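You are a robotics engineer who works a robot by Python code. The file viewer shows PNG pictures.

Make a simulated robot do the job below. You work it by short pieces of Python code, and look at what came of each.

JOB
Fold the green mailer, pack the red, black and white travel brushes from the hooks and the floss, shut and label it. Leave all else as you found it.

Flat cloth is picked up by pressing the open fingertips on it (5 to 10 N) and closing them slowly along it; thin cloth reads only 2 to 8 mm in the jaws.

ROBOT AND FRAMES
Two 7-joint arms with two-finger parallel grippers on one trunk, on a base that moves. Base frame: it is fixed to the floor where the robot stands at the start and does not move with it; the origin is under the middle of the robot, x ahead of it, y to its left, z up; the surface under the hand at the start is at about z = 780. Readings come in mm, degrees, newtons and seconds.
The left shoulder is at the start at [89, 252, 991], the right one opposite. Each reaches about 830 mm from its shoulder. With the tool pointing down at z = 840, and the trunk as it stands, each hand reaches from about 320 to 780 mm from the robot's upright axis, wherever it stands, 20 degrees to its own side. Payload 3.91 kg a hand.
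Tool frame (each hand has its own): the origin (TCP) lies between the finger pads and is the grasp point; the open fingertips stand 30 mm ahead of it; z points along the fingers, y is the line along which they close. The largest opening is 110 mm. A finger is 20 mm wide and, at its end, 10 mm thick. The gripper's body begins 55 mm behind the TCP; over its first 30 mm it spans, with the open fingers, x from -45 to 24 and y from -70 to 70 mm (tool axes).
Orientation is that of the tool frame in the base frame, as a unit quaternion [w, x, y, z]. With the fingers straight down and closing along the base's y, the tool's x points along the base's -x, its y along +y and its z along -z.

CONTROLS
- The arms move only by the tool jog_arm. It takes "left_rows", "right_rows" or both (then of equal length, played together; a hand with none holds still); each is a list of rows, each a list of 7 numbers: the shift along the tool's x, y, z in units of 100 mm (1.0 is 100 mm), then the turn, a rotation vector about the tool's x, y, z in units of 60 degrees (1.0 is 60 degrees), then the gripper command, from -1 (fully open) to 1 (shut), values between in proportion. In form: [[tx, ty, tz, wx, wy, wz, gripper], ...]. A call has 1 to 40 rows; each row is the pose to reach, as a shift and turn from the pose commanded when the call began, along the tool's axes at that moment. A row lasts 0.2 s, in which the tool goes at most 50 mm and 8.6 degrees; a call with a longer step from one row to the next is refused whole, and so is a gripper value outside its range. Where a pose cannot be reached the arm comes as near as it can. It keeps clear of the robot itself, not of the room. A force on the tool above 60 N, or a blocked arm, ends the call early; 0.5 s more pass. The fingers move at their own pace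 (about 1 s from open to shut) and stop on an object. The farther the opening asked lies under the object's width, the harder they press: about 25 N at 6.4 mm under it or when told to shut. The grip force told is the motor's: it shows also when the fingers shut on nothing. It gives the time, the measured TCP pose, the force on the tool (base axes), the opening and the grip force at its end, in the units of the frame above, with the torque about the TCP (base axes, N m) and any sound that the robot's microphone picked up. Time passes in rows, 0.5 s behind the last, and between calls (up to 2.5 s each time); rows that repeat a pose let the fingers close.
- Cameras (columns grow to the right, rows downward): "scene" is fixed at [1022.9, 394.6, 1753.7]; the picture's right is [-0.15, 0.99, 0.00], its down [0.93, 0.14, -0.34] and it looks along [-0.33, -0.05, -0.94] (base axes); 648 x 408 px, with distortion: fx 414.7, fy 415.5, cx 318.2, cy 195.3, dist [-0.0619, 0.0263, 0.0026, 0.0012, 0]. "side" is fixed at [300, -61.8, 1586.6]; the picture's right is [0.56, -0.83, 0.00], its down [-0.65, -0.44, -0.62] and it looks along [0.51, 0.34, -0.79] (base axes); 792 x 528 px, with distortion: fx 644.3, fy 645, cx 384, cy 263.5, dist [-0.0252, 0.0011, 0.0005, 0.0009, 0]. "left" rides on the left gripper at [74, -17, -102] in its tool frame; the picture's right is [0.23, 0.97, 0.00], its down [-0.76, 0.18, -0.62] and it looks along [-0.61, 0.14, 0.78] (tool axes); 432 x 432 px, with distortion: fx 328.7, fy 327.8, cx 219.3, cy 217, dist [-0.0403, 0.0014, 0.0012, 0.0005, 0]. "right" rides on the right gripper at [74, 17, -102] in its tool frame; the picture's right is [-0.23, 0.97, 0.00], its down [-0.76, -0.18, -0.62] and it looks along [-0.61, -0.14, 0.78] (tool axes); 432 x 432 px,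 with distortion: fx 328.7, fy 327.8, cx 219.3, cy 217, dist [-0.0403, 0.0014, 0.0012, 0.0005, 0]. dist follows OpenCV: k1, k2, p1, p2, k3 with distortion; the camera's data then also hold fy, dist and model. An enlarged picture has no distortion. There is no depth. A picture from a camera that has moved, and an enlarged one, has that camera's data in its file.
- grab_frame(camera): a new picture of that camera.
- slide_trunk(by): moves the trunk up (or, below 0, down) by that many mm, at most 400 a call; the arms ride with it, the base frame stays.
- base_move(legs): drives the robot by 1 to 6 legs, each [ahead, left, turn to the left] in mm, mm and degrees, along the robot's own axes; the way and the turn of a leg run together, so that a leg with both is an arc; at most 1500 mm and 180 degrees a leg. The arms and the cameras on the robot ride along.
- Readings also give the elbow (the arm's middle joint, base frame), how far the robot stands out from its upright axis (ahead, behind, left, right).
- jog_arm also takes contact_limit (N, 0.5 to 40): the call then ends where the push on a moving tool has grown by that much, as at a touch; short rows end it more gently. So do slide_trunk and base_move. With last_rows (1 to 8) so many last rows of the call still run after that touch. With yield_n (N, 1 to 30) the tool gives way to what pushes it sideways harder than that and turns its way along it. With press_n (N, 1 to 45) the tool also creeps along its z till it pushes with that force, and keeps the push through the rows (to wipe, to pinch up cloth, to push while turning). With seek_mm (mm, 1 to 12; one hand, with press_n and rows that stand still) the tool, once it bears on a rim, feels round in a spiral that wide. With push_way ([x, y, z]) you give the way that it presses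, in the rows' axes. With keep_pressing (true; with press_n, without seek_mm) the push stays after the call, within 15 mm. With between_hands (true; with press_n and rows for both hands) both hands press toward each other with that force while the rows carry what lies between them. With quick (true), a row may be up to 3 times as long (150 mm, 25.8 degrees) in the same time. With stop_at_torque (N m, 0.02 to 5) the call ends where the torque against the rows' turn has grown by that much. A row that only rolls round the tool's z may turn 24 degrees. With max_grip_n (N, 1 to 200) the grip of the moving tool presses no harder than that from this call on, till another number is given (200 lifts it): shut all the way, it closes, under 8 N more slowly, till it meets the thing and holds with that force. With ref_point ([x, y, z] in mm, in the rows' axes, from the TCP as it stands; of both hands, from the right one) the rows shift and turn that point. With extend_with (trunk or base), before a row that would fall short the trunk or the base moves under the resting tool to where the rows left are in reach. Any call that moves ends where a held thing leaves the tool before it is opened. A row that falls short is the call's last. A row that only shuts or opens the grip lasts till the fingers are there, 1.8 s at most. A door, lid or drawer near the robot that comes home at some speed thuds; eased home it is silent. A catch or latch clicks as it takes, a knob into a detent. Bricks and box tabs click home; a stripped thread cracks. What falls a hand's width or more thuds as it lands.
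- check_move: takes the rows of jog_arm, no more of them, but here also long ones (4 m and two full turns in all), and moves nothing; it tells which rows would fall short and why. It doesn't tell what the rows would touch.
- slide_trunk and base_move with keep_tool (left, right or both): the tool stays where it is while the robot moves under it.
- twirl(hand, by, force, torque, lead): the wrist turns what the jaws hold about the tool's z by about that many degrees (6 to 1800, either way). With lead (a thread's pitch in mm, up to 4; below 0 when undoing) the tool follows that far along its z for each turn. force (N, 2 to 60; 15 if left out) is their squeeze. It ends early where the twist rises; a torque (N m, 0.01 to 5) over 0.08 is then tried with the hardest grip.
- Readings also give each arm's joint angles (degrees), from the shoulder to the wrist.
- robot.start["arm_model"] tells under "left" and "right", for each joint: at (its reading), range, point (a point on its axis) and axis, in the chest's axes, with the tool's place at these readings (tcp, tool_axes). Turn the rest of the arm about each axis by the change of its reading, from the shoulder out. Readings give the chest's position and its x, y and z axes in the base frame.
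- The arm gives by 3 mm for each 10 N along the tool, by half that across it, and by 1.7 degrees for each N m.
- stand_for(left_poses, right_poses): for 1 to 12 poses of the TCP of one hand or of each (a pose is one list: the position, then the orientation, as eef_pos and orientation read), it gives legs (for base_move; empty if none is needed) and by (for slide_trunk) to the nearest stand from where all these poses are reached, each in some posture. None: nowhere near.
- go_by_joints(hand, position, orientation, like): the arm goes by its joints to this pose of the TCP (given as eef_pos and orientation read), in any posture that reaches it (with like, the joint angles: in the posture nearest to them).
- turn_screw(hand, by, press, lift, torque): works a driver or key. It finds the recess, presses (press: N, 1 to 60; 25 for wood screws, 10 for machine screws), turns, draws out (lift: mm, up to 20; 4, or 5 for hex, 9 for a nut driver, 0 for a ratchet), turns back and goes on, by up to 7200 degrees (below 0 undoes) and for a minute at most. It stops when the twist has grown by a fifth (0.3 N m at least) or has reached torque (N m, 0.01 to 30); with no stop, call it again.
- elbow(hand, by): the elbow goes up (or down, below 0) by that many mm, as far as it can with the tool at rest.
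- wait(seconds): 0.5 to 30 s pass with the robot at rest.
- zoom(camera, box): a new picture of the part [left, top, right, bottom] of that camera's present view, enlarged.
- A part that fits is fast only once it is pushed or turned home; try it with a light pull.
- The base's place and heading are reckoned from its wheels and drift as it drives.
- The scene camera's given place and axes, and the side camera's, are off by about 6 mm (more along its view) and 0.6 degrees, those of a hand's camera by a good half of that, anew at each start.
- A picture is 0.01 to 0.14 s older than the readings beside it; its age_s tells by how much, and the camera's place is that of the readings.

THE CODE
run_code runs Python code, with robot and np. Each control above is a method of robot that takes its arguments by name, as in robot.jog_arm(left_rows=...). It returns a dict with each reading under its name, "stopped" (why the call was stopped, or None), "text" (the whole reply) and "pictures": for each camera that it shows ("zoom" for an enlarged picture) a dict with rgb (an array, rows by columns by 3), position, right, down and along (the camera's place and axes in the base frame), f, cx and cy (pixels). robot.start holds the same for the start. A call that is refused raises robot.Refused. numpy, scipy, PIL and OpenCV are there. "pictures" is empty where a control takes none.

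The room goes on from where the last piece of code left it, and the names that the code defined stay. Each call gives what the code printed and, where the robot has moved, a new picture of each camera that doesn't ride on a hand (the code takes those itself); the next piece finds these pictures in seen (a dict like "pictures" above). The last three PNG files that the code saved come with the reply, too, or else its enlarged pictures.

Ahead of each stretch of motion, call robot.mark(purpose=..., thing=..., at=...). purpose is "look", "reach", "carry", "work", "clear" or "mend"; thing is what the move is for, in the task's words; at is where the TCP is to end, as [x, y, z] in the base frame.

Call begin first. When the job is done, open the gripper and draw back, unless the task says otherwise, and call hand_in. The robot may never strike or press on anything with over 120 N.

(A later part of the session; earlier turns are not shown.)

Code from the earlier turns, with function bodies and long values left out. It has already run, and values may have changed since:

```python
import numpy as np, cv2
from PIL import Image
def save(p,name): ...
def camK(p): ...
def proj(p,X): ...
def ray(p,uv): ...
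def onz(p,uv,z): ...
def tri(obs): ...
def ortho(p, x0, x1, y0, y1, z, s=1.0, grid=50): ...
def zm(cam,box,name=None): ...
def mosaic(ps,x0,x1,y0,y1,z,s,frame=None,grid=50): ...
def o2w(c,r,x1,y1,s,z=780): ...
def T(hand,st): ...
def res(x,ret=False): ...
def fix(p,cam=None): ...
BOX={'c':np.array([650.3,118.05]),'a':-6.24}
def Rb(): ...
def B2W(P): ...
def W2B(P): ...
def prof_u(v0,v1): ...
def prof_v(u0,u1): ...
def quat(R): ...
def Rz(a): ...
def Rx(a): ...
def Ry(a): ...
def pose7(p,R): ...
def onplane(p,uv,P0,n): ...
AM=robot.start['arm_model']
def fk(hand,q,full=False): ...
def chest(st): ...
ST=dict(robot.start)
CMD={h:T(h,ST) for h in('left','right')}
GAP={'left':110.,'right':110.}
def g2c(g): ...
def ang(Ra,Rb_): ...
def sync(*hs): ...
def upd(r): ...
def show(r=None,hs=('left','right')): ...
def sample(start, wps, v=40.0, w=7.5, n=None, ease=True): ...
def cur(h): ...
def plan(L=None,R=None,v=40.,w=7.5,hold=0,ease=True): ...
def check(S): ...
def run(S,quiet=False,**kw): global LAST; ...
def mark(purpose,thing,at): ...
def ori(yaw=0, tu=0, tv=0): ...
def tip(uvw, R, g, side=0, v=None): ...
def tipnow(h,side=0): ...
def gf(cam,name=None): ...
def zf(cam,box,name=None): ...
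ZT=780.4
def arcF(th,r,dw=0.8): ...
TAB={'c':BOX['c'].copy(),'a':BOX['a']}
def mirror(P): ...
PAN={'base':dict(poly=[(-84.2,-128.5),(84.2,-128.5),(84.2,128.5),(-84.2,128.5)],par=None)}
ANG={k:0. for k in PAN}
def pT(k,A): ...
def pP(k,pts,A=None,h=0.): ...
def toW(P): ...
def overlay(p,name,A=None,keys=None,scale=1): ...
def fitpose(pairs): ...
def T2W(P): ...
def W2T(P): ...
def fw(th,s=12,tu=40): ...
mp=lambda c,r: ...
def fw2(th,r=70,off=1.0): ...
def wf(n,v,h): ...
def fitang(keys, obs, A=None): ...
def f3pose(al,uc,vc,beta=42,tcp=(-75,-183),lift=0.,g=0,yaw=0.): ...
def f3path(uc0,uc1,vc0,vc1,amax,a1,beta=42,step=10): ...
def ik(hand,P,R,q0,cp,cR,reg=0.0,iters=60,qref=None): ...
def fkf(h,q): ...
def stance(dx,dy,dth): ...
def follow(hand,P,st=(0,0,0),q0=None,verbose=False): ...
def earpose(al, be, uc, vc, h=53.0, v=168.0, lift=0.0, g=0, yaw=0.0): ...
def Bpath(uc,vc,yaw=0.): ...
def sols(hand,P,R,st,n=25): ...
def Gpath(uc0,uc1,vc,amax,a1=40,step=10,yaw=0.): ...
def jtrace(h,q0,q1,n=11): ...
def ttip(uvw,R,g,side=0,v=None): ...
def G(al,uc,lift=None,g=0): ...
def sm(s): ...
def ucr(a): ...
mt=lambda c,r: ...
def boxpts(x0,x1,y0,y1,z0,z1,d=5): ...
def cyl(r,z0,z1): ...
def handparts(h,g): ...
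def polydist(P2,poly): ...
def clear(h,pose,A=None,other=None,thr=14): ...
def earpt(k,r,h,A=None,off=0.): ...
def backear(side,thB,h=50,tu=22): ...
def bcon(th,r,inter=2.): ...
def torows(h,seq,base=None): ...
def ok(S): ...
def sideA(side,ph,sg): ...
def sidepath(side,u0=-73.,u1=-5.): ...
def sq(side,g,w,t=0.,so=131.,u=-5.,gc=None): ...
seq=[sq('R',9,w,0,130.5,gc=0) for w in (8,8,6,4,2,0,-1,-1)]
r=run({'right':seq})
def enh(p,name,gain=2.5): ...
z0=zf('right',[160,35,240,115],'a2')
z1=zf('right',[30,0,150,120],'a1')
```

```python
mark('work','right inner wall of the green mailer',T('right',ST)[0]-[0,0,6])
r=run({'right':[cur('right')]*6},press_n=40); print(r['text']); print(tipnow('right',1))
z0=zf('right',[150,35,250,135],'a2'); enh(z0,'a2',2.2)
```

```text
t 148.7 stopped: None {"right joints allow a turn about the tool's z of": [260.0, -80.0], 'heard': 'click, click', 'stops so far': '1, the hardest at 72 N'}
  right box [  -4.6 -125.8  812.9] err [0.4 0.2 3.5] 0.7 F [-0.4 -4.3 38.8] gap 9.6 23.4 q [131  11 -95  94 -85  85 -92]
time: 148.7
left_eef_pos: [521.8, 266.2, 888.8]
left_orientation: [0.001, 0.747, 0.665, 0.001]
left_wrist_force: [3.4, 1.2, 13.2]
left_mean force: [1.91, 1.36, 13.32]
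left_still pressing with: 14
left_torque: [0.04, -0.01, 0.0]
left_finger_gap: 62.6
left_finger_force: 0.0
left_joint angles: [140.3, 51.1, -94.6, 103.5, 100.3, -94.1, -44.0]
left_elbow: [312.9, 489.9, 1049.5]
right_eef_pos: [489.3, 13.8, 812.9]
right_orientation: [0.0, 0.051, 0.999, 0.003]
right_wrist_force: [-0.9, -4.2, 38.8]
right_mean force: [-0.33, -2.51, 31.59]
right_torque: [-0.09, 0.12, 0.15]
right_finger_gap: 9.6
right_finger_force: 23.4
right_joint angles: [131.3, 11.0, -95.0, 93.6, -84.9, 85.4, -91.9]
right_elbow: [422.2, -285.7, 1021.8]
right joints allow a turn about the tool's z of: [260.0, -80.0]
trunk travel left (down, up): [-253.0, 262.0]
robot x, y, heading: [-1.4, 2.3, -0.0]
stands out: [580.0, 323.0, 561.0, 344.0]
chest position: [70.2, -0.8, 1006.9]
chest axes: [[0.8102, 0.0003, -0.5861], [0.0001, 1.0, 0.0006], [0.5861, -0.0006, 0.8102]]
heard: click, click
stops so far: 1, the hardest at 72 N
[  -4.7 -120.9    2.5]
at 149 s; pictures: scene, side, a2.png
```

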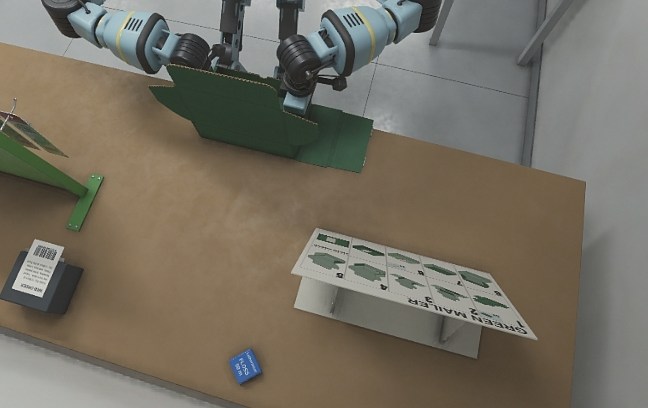

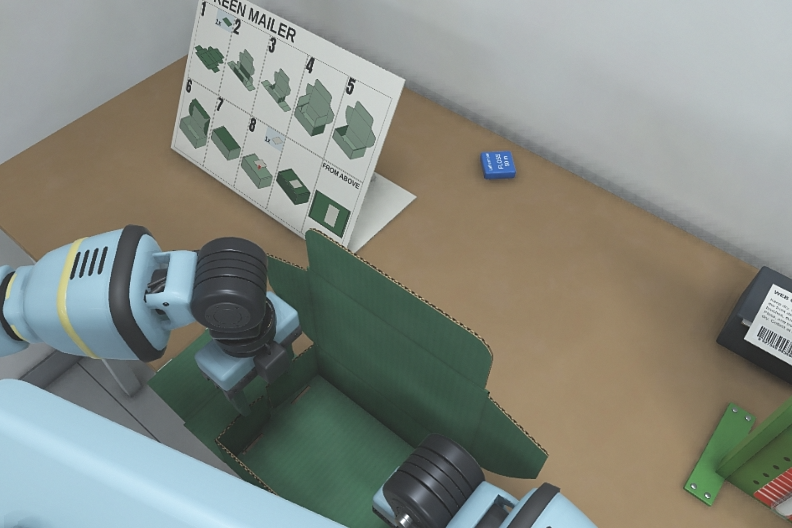

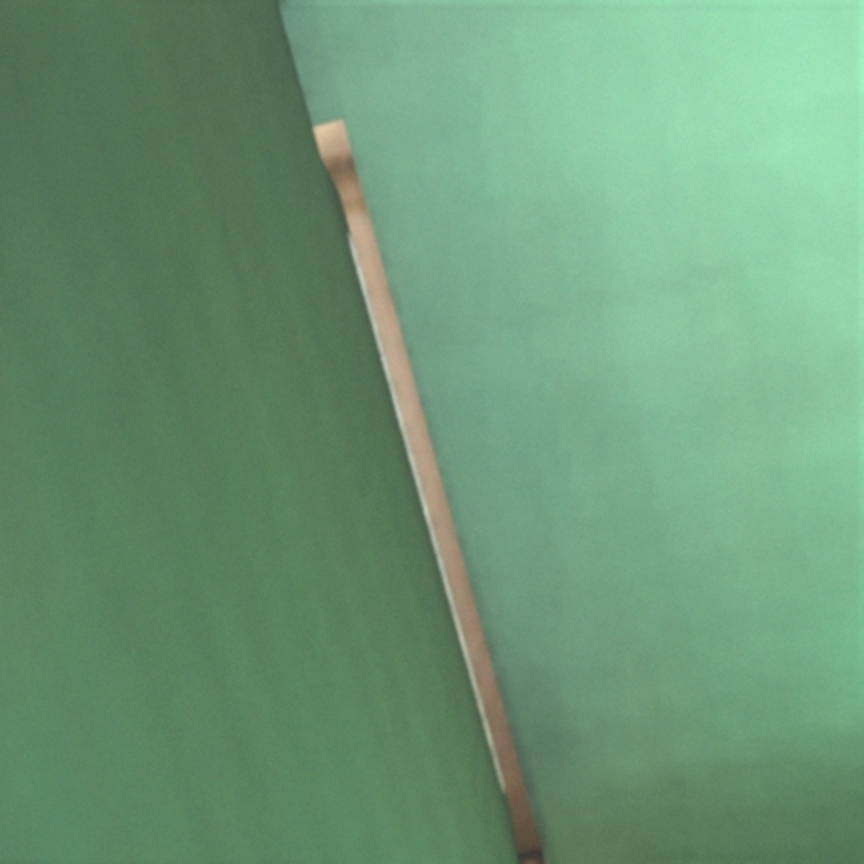

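```python
r=run({'right':[cur('right')]*3},press_n=10,keep_pressing=True)
p,R=T('left',ST); CMD['left']=(p-[0,0,7.],R)
Lw=[tip((-2,127,100),ori(-90),58,v=16),tip((-25,170,118),ori(-68,tv=-8),36),tip((-62,270,95),ori(-25,tv=-26),8),tip((-77,324,42),ori(0,tv=-35),0)]
S=plan(L=Lw,v=36)
ANG.update(oR=90,sR=90,iR=90,eFR=90,eBR=90)
for i,s_ in enumerate(S['left']): print(i,clear('left',s_))
if ok(S):
    mark('reach','left side wall of the green mailer',Lw[-1][0]); run(S); sync('left')
    pl=gf('left','a1'); overlay(pl,'a1',scale=2)
    p2=zf('scene',[180,60,390,200],'a2'); overlay(p2,'a2'); p3=zf('side',[130,280,400,500],'a3'); overlay(p3,'a3')
```

```text
t 149.5 stopped: None {"right joints allow a turn about the tool's z of": [290.0, -80.0], 'stops so far': '1, the hardest at 72 N'}
  right box [  -4.6 -125.8  812.9] err [0.4 0.2 3.5] 0.7 F [0.7 0.1 9. ] gap 9.6 23.6 q [131  11 -95  94 -85  85 -92]
0 ['f+-eBL:4', 'f--eFL:3']
1 []
2 []
3 []
4 []
5 []
6 []
7 []
8 []
9 []
10 []
11 []
12 []
13 []
14 []
15 []
16 []
17 rows; check: every row is in reach
t 153.4 stopped: None {"left joints allow a turn about the tool's z of": [170.0, -180.0], 'stops so far': '1, the hardest at 72 N'}
  left box [-76.2 341.9 847.3] err [0.8 0.7 0.3] 0.5 F [-0.4 -0.1  0.7] gap 0.0 19.5 q [131  80 -94  82 126 -94  -4]
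at 153 s; pictures: scene, side, a1.png, a2.png, a3.png
```

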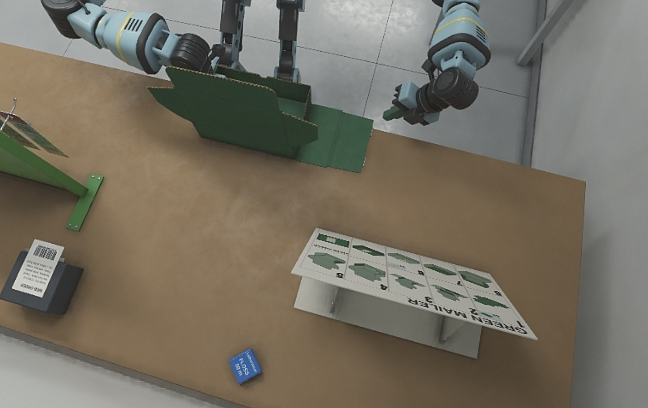

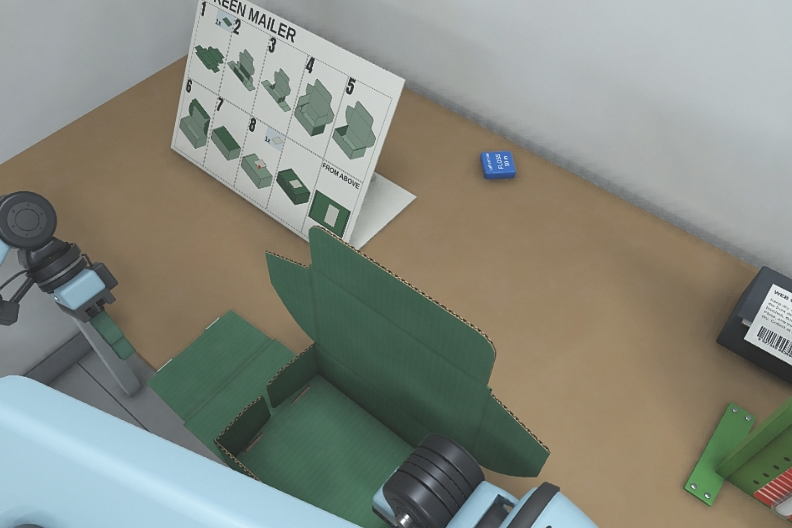

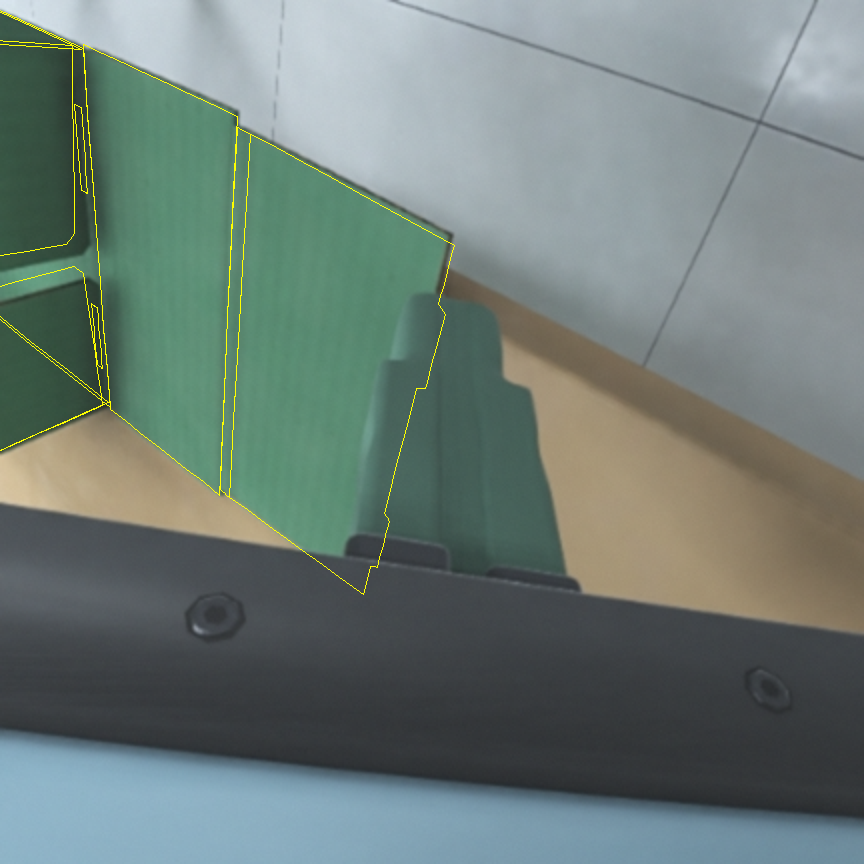

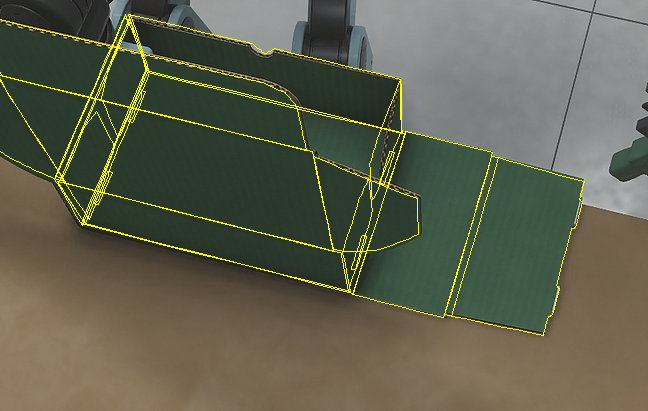

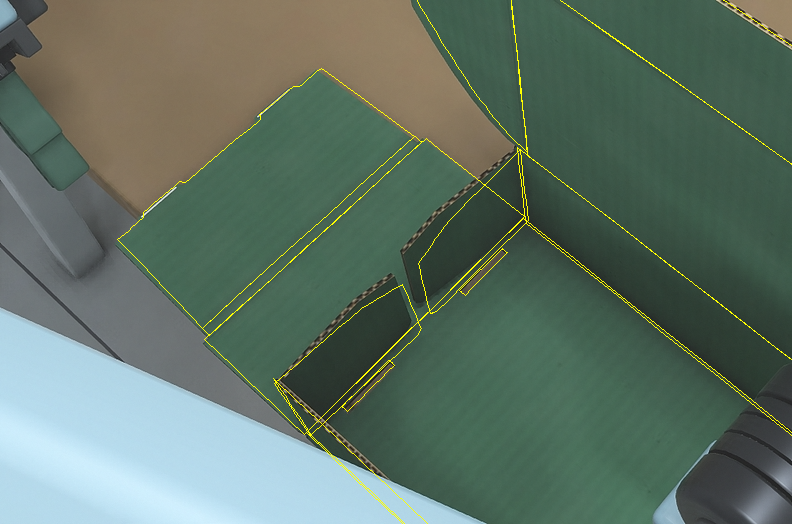

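```python
BOX['c']=B2W([-0.7,0,0])[:2]
SP=sidepath('L',u0=-74.)
dn=[x[0] for x in SP['down'][:4]]+[sq('L',*x) for x in [(43,33,5,130.5),(39,20,1,130.8),(37,9,0,131)]]
if ok({'left':[x[0] for x in SP['in']+SP['up']]+dn}):
    run(plan(L=[x[0] for x in SP['in']]),quiet=True); print(tipnow('left',-1),ST['left_wrist_force'])
    mark('work','left side wall of the green mailer',SP['up'][-1][0][0])
    r=run(plan(L=[x[0] for x in SP['up']],v=19)); print(r['left_torque'],ST['right_wrist_force'])
    A=sideA('L',90,60)
    p1=gf('left','a1'); overlay(p1,'a1',A,scale=2)
    p3=zf('side',[170,280,400,500],'a3')
```

```text
19 rows; check: every row is in reach
[-72.9 301.4 -18.4] [0.4, -0.1, 0.2]
t 159.4 stopped: None {"left joints allow a turn about the tool's z of": [200.0, -150.0], 'stops so far': '1, the hardest at 72 N'}
  left box [ -5.4 141.1 897.1] err [-0.4  0.3  2.7] 0.4 F [0.3 1.7 2.9] gap 76.0 0.6 q [138  63 -96  98 125 -78  27]
[-0.17, 0.03, 0.01] [-0.2, -1.5, 12.3]
at 159 s; pictures: scene, side, a1.png, a3.png
```

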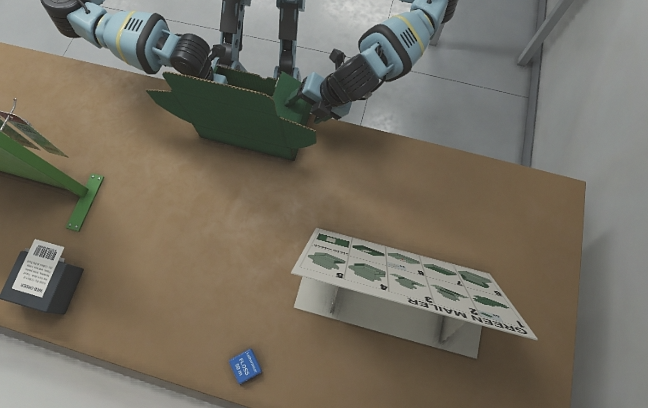

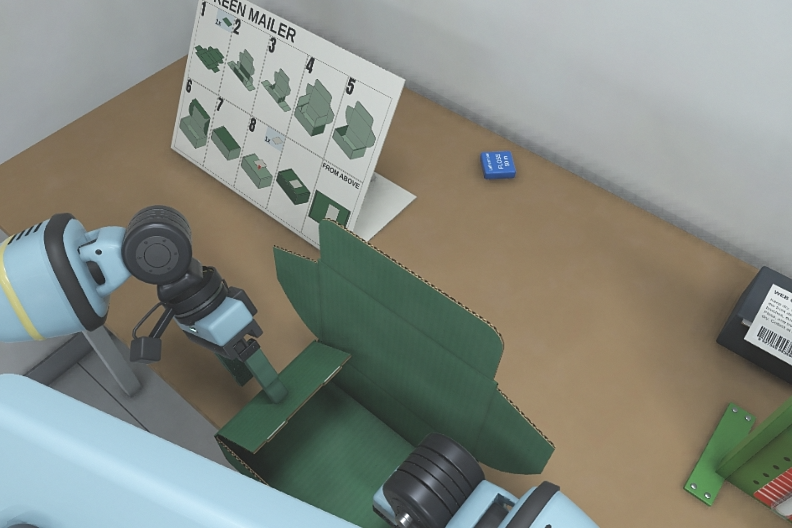

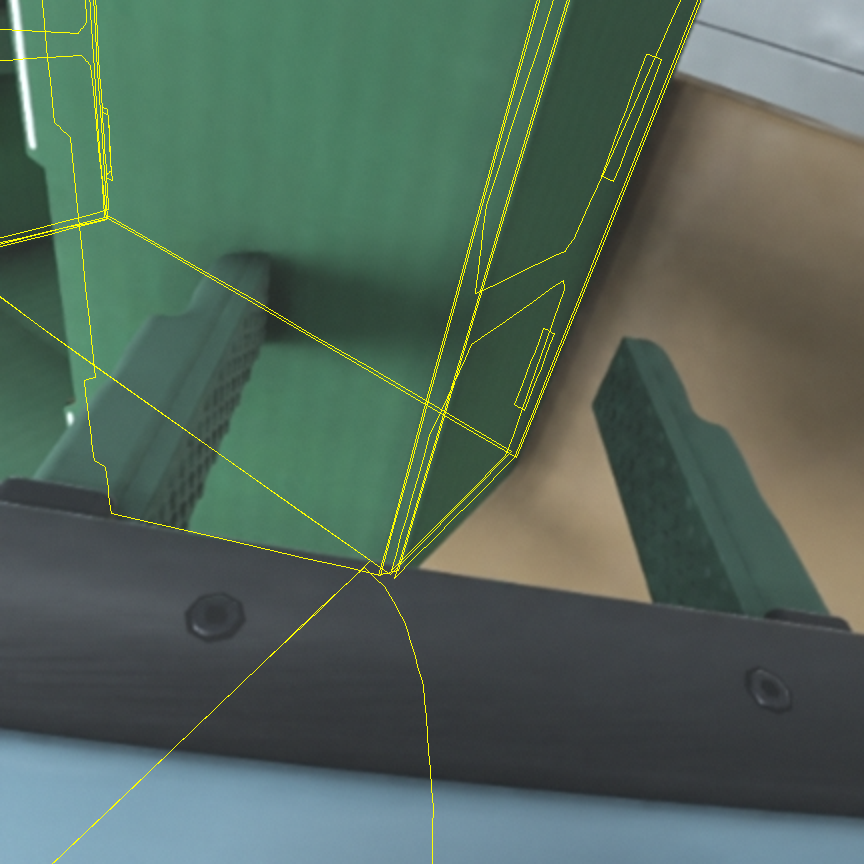

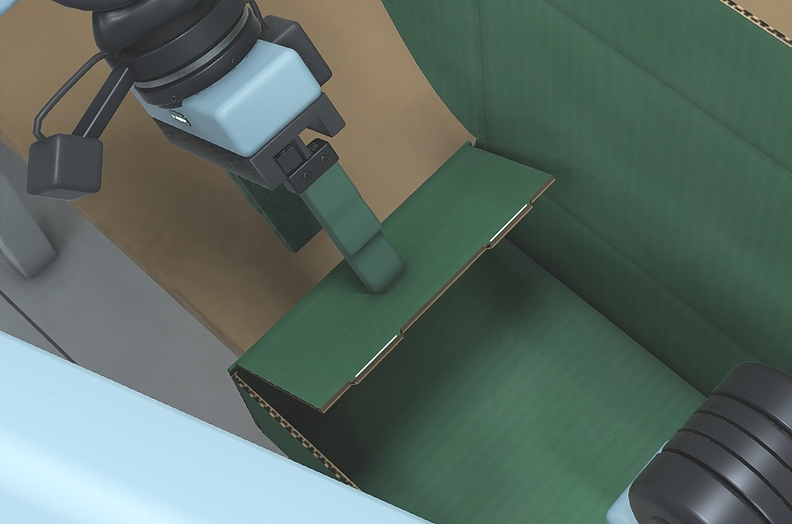

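```python
import inspect
print(len(dn))
for w in dn: print(np.round(W2B(w[0]),1), np.round(w[1][:,2],2), w[2:])
print(CMD, GAP)
```

```text
7
[ -5.  127.6 888.4] [-0.1 -0.5 -0.9] (np.float64(81.75784217429802),)
[ -5.  118.6 880.9] [-0.1 -0.4 -0.9] (np.float64(70.81495984902435),)
[ -5.  111.8 868.1] [-0.  -0.3 -1. ] (np.float64(58.290752478943745),)
[ -5.  111.3 857.4] [-0.  -0.2 -1. ] (np.float64(49.48884338871659),)
[ -5.  111.7 845.2] [-0.  -0.1 -1. ] (43,)
[ -5.  111.8 830.7] [-0. -0. -1.] (39,)
[ -5.  112.5 819.4] [ 0.  0. -1.] (37,)
{'left': (array([518.3, 278.8, 894.4]), array([[-1. ,  0.1, -0.1],
       [ 0.1,  0.8, -0.5],
       [ 0. , -0.5, -0.8]])), 'right': (array([488.9,  13.7, 809.4]), array([[-1. ,  0.1,  0. ],
       [ 0.1,  1. ,  0. ],
       [ 0. ,  0. , -1. ]]))} {'left': np.float64(76.0), 'right': 0}
at 159 s; pictures: none, as the robot has not moved
```

```python
mark('work','left side wall of the green mailer',dn[-1][0])
r=run(plan(L=dn,v=10))
print({k:r[k] for k in r if 'heard' in k or 'sound' in k})
pl=gf('left','l.png'); zf('side',[150,150,450,400],'zs.png')
```

```text
t 162.2 stopped: None {"left joints allow a turn about the tool's z of": [220.0, -120.0], 'stops so far': '1, the hardest at 72 N'}
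  left box [ -4.4 113.6 819.5] err [0.6 1.1 0.1] 0.3 F [-0.2 -2.   1. ] gap 37.2 0.6 q [ 142   50 -107  108   98  -82   50]
{}
at 162 s; pictures: scene, side, l.png.png, zs.png.png
```

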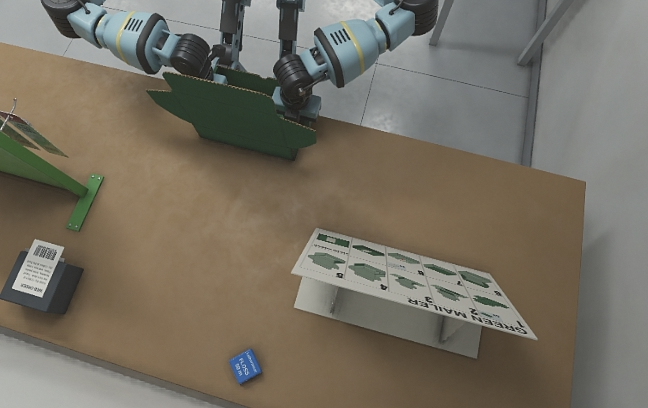

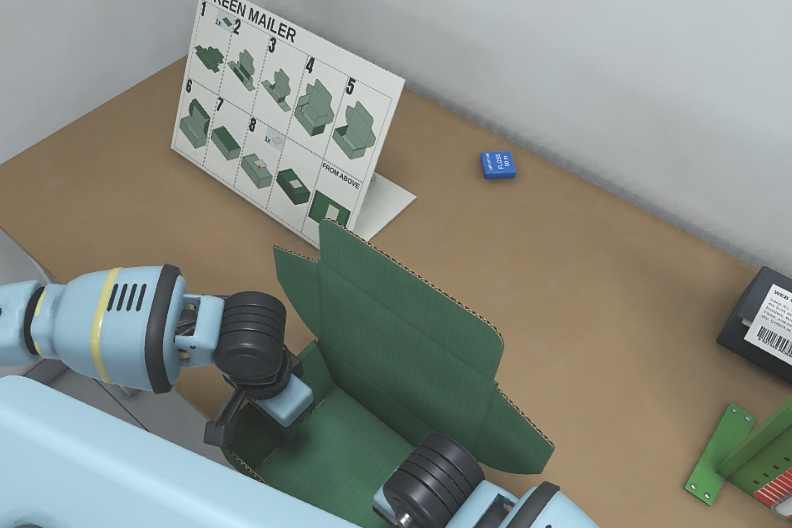

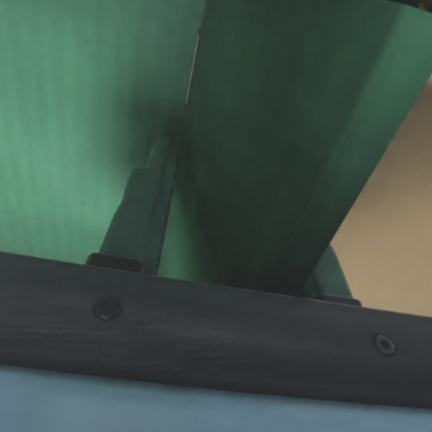

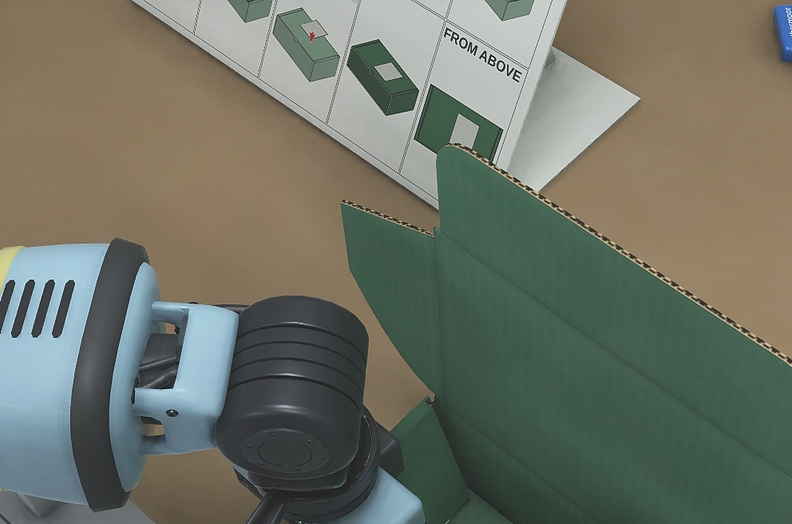

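```python
W=[sq('L',g,w,t,so,gc=gc) for g,w,t,so,gc in [(32,8,0,130.5,32),(27,8,.5,130.5,26),(22,8,1.5,130.5,18),(17,8,2.5,130.5,10),(13,8,3,130.5,2),(10,8,3,130.5,0),(9,8,2,130.5,0),(9,8,0,130.5,0)]]
mark('work','left side wall of the green mailer',W[-1][0])
r=run({'left':W})
print(r['text'][-300:])
pl=gf('left','l')
```

```text
t 164.2 stopped: None {"left joints allow a turn about the tool's z of": [220.0, -120.0], 'stops so far': '1, the hardest at 72 N'}
  left box [ -3.6 126.6 820.4] err [1.4 0.6 2. ] 0.5 F [-1.2 -4.5  3.2] gap 9.4 25.0 q [ 141   51 -107  107   97  -82   48]
.0, -120.0]
trunk travel left (down, up): [-253.0, 262.0]
robot x, y, heading: [-1.4, 2.4, -0.0]
stands out: [568.0, 321.0, 567.0, 343.0]
chest position: [72.0, -0.2, 1006.5]
chest axes: [[0.809, 0.0003, -0.5878], [-0.0001, 1.0, 0.0002], [0.5878, -0.0001, 0.809]]
stops so far: 1, the hardest at 72 N
at 164 s; pictures: scene, side, l.png
```

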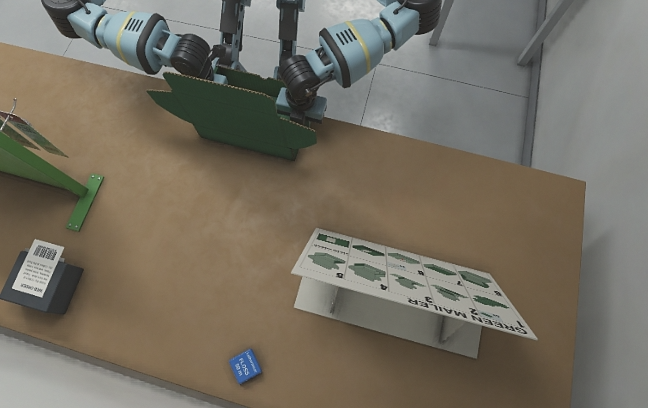

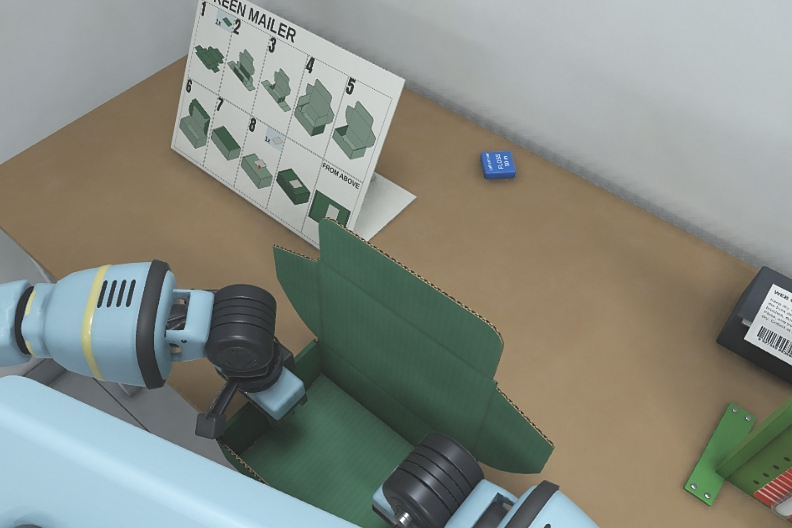

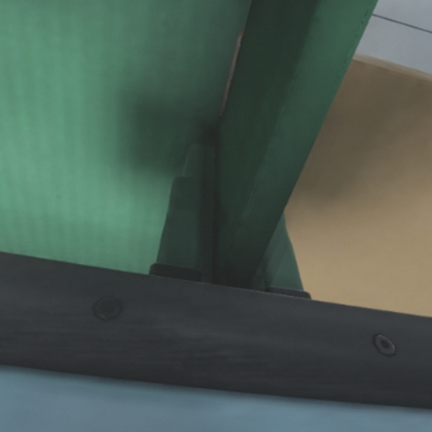

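```python
r=run({'left':[cur('left')]*6},press_n=40)
print(r['text'][:600])
pl=gf('left','l')
```

```text
t 165.7 stopped: None {"left joints allow a turn about the tool's z of": [220.0, -120.0], 'heard': 'click, click', 'stops so far': '1, the hardest at 72 N'}
  left box [ -2.8 125.4 813. ] err [ 2.2 -0.6 -5.4] 1.2 F [-2.6  0.7 34.7] gap 9.4 25.5 q [ 140   51 -107  107   96  -81   48]
time: 165.7
left_eef_pos: [518.8, 263.3, 813.0]
left_orientation: [0.01, 0.058, 0.998, -0.002]
left_wrist_force: [-2.5, 1.0, 34.7]
left_mean force: [-3.13, -0.1, 25.9]
left_torque: [0.1, 0.12, -0.09]
left_finger_gap: 9.4
left_finger_force: 25.5
left_joint angles: [140.0, 51.4, -106.8, 107.2, 96.0, -81.1, 47.7]
left_elbow: [313.1, 493.6, 1042.1]
right_eef_pos: [489.7, 15.3, 812.7]
right_orientation: [0.001, 0.056, 0.998, 0.002]
right_wrist_force: [4.9, 3.1, 10.9]
right_mean force: [4.07, 3.1, 9.88]
right_still pressing with: 10
right_torque: [-0.01, 0.22, 0.01]
right_finger_gap: 9.5
right_finge
at 166 s; pictures: scene, side, l.png
```

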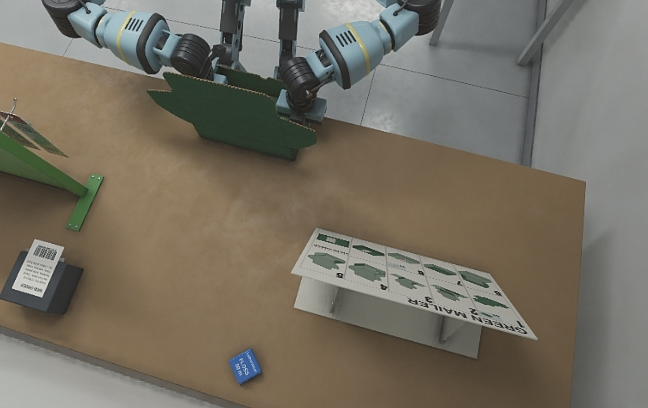

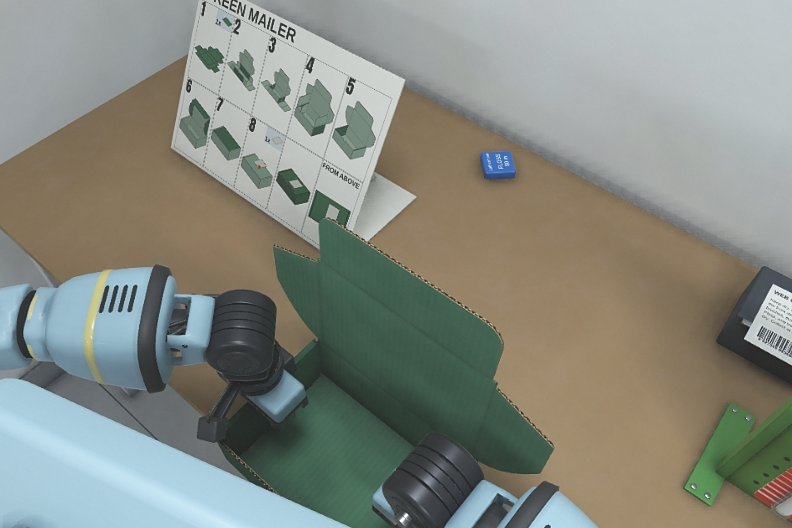

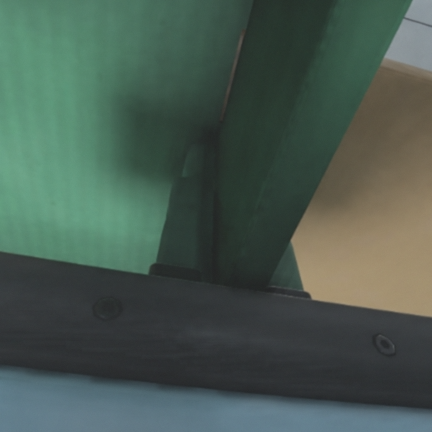

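```python
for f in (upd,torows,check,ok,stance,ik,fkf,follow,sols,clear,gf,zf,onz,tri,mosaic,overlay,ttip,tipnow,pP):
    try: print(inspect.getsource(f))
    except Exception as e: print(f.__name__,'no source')
print(PAN['dL'],PAN['tuck'],PAN['lid'],ANG,BOX,TAB)
r=robot.grab_frame('scene'); print([k for k in r])
```

```text
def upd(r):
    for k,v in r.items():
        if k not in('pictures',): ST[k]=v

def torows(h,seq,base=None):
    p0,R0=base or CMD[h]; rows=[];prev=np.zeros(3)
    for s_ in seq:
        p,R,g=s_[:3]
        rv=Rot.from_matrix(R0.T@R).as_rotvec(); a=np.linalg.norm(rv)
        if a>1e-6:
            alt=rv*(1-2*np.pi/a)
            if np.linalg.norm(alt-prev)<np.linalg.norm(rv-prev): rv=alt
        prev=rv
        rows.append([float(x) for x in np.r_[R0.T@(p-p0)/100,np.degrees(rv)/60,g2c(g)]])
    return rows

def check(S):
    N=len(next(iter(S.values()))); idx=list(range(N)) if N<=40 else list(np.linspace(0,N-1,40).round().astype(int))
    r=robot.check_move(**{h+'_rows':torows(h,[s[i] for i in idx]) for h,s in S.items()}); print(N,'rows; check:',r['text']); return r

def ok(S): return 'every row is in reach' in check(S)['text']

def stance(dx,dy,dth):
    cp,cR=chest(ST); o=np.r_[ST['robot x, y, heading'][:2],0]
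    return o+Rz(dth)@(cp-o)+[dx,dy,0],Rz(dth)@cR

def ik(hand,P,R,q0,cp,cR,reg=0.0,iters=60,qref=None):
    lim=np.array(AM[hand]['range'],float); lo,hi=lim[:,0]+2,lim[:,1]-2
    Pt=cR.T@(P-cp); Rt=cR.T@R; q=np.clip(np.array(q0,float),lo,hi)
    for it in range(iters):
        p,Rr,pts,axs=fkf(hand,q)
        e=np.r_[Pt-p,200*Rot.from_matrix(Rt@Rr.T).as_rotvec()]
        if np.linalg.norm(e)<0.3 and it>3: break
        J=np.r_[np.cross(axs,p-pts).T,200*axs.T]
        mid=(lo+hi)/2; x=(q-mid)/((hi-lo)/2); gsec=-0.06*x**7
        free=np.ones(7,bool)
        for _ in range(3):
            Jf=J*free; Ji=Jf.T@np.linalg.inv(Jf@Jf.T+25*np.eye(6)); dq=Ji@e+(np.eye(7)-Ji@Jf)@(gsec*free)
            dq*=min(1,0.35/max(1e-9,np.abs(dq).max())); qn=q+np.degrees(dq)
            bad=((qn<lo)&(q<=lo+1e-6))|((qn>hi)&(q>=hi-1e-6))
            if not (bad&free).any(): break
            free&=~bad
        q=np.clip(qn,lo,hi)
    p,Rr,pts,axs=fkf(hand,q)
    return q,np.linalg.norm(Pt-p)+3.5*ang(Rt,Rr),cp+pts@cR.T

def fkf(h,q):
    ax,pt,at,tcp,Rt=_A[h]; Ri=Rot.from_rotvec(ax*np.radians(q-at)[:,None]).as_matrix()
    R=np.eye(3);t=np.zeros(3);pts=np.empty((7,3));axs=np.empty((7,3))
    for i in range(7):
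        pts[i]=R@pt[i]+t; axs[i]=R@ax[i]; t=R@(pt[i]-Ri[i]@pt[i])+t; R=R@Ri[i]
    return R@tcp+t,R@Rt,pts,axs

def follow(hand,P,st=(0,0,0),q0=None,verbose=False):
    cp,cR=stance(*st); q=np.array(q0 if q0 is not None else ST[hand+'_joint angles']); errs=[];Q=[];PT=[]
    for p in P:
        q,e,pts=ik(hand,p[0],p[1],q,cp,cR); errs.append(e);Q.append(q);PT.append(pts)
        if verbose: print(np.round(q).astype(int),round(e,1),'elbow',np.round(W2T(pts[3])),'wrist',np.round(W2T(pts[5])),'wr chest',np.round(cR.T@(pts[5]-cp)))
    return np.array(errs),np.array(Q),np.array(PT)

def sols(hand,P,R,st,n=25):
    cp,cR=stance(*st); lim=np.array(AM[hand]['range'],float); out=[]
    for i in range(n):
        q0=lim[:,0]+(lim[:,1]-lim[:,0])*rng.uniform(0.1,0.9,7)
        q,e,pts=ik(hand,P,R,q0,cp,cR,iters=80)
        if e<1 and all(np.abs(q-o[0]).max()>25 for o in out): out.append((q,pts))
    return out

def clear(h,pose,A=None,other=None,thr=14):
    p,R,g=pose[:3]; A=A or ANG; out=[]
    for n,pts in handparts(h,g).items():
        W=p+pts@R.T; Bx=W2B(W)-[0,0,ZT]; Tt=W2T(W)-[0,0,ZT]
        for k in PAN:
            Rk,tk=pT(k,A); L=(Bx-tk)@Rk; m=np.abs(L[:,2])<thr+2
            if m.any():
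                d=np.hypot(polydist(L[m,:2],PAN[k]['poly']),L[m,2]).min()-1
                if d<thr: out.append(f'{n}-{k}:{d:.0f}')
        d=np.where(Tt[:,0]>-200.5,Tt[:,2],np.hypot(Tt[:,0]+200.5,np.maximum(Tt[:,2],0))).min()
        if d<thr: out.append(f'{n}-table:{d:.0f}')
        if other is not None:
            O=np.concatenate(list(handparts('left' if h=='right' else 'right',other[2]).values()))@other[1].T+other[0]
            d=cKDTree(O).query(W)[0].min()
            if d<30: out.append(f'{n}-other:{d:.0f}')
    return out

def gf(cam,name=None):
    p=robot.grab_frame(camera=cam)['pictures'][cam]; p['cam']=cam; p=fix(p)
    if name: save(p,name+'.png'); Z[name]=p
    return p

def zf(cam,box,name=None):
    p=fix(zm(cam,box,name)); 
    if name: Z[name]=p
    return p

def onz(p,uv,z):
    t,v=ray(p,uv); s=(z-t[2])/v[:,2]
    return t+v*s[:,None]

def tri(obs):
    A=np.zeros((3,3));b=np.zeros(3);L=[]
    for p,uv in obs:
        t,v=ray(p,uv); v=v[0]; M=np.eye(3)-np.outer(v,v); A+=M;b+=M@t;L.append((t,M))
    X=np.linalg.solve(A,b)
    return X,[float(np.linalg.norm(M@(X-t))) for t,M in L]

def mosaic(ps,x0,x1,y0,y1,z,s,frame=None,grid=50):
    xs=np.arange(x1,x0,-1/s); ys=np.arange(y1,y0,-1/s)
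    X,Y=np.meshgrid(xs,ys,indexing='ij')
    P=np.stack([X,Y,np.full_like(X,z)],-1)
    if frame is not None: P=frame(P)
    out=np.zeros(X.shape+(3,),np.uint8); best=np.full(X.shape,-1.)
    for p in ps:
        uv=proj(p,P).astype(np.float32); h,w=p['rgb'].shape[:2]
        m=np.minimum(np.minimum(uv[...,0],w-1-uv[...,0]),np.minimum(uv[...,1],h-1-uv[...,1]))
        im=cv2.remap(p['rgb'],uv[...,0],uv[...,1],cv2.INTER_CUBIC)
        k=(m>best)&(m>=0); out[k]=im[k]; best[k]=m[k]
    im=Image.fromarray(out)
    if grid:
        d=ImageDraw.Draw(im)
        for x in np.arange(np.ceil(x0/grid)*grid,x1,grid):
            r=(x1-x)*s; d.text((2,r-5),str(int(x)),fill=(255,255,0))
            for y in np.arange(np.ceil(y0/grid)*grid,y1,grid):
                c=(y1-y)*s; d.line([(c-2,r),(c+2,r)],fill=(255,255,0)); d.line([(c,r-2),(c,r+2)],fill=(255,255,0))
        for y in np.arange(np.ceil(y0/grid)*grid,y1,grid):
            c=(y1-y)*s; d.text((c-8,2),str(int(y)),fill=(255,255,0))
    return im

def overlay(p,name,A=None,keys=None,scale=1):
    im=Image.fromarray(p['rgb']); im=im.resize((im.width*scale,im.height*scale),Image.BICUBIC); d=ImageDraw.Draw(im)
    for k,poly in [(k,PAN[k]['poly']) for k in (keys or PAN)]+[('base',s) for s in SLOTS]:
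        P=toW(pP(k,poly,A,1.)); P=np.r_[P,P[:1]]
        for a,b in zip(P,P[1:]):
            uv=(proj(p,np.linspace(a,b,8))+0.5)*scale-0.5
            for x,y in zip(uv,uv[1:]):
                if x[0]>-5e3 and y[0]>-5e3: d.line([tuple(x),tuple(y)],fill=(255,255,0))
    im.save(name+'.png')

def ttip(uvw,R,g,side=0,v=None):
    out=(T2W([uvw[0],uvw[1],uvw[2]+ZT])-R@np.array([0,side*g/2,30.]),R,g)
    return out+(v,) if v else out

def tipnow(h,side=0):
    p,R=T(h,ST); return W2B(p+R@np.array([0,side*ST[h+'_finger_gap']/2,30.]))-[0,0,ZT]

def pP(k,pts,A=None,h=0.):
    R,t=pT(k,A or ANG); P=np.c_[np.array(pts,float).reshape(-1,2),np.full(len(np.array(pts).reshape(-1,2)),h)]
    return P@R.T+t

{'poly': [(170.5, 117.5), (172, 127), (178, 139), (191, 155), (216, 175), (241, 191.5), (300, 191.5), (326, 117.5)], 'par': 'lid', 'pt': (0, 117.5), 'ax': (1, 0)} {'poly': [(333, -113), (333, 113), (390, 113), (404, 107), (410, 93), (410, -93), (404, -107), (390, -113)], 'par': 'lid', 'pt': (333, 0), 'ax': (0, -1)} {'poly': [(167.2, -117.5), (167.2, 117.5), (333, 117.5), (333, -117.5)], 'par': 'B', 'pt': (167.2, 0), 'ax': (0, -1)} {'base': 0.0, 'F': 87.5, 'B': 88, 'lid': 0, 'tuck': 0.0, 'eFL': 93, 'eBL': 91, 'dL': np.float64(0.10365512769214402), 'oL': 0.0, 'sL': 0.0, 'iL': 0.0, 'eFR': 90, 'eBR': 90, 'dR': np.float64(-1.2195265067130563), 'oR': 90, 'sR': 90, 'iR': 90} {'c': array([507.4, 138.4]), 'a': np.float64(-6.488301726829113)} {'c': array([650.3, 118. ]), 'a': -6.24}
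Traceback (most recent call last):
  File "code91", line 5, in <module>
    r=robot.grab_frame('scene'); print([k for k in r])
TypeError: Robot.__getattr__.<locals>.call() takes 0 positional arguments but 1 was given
at 166 s; pictures: none, as the robot has not moved
```

```python
z1=zf('scene',[205,335,300,395],'z1'); z2=zf('side',[450,130,555,200],'z2'); print(z1['rgb'].shape,z2['rgb'].shape)
```

```text
(411, 648, 3) (524, 792, 3)
at 166 s; pictures: z1.png, z2.png
```

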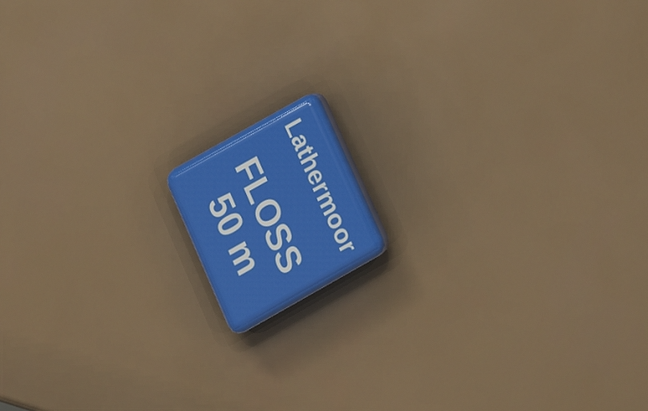

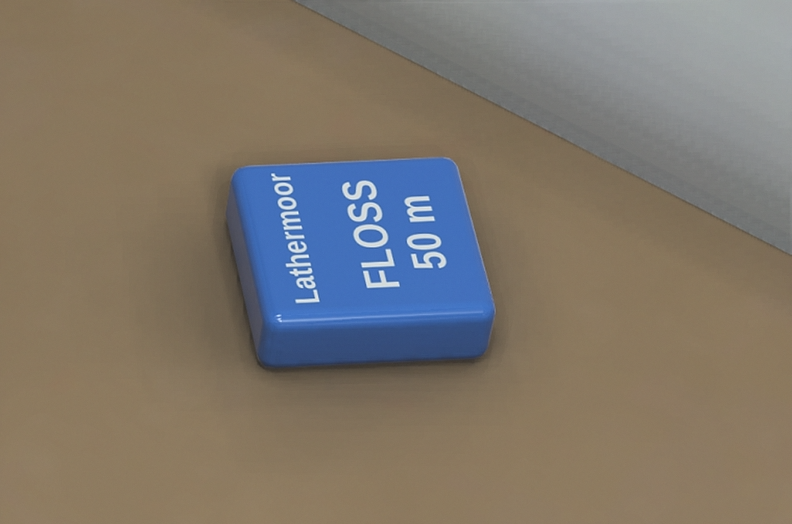

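```python
for a,b in [((291,123),(314,302)),((350,249),(282,176)),((243,272),(425,197))]:
    X,e=tri([(z1,a),(z2,b)]); print(W2T(X),e)
zt=800.
c1=W2T(onz(z1,[(164,175),(322,90),(391,250),(234,337)],zt-2)); c2=W2T(onz(z2,[(261,322),(228,167),(456,155),(499,314)],zt-2))
print(c1,c1.mean(0),np.linalg.norm(np.roll(c1,1,0)-c1,axis=1)); print(c2,c2.mean(0),np.linalg.norm(np.roll(c2,1,0)-c2,axis=1))
d=np.roll(c1,1,0)-c1; print(np.degrees(np.arctan2(d[:,1],d[:,0])))
d=np.roll(c2,1,0)-c2; print(np.degrees(np.arctan2(d[:,1],d[:,0])))
print(AM['left']['range'],AM['right']['range'])
ps=gf('scene'); pd=gf('side')
for a,b in [((291,273),(321,248)),((318,228),(0,0))][:1]: pass
print('stand top right corner', W2T(tri([(ps,(291,273)),(pd,(405,80))])[0]), 'bottom', W2T(onz(ps,(318,228),ZT)), 'base', W2T(onz(ps,(294,307),ZT)))
```

```text
[414.4 165.9 798.6] [0.6335985141152208, 0.6335985141151215]
[445.3 196.2 798.3] [0.7687502311896257, 0.768750231189764]
[460.7 165.5 798.8] [0.5082075435434573, 0.508207543543526]
[[440.  131.7 798. ]
 [401.8 172.9 798. ]
 [441.7 209.6 798. ]
 [479.3 169.2 798. ]] [440.7 170.8 798. ] [54.4 56.2 54.2 55.2]
[[402.  171.4 798. ]
 [440.5 207.5 798. ]
 [479.  167.9 798. ]
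 [439.7 130.4 798. ]] [440.3 169.3 798. ] [55.7 52.8 55.2 54.3]
[  43.7  -47.2 -137.4  133. ]
[ -47.4 -136.9  134.2   43.6]
[[-66.0, 170.0], [-23.0, 147.0], [-147.0, 147.0], [2.0, 144.0], [-164.0, 164.0], [-115.0, 115.0], [-172.0, 172.0]] [[-66.0, 170.0], [-23.0, 147.0], [-147.0, 147.0], [2.0, 144.0], [-164.0, 164.0], [-115.0, 115.0], [-172.0, 172.0]]
stand top right corner [ 253.1  236.  1044.4] bottom [[ 98.9 239.2 780.4]] base [[292.2 235.6 780.4]]
at 166 s; pictures: none, as the robot has not moved
```

```python
r=robot.grab_frame(camera='scene'); print(r['text'][:900]); print([k for k in r])
FL=dict(c=np.array([440.5,170.]),a=43.5,h=18.6)
```

```text
taken
['stopped', 'text', 'taken', 'pictures']
at 166 s; pictures: none, as the robot has not moved
```

```python
r=robot.wait(seconds=0.5); upd(r); show(r); print(r['left_mean force'],r['right_mean force'])
```

```text
t 166.2 stopped: None {'stops so far': '1, the hardest at 72 N'}
  left box [ -2.8 125.4 812.9] err [ 2.2 -0.6 -5.5] 1.2 F [-3.  -0.1 33.3] gap 9.4 25.2 q [ 140   51 -107  107   96  -81   48]
  right box [  -3.7 -124.3  812.7] err [0.6 1.7 3.3] 0.3 F [ 4.4  4.1 10.6] gap 9.5 23.1 q [132  11 -95  93 -85  85 -92]
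[-2.39, 0.77, 33.84] [5.34, 2.57, 10.63]
at 166 s; pictures: scene, side
```

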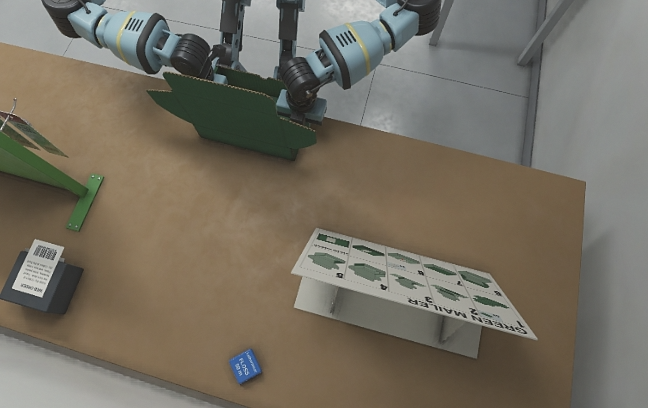

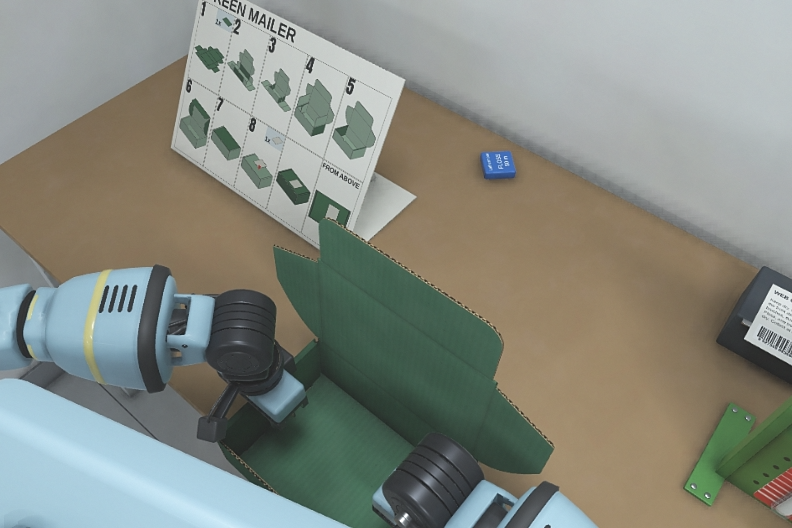

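```python
pL,RL=CMD['left']; CMD['left']=(np.r_[pL[:2],801.5],RL)
c0=W2T(np.r_[BOX['c'],0]); dT=np.array([-100-c0[0],-95-c0[1],0]); dW=T2W(dT)-T2W(np.zeros(3)); print(c0,dT)
def up(h,z,d=np.zeros(3),g=0): return (np.r_[CMD[h][0][:2],z]+d,CMD[h][1],g)
S=plan(L=[up('left',818,v=None) if False else up('left',818),up('left',819,dW)],R=[up('right',818),up('right',819,dW)],v=25)
print(len(S['left']))
if ok(S):
    mark('carry','green mailer',S['left'][-1][0])
    r=run(S)
```

```text
[-144.3    4.7    0. ] [ 44.3 -99.7   0. ]
6
6 rows; check: every row is in reach
t 167.9 stopped: None {"left joints allow a turn about the tool's z of": [220.0, -120.0], "right joints allow a turn about the tool's z of": [290.0, -70.0], 'stops so far': '1, the hardest at 72 N'}
  left box [ 41.2  27.3 814. ] err [ 1.5  0.8 -5. ] 0.5 F [ 0.1 -6.2  0.5] gap 9.4 24.7 q [ 138   34 -104   97   99  -81   55]
  right box [  40.  -222.7  814.5] err [-0.4  2.8 -4.5] 0.9 F [-0.   7.2 -0.9] gap 9.5 23.3 q [ 132   26  -95   98  -85   87 -102]
at 168 s; pictures: scene, side
```

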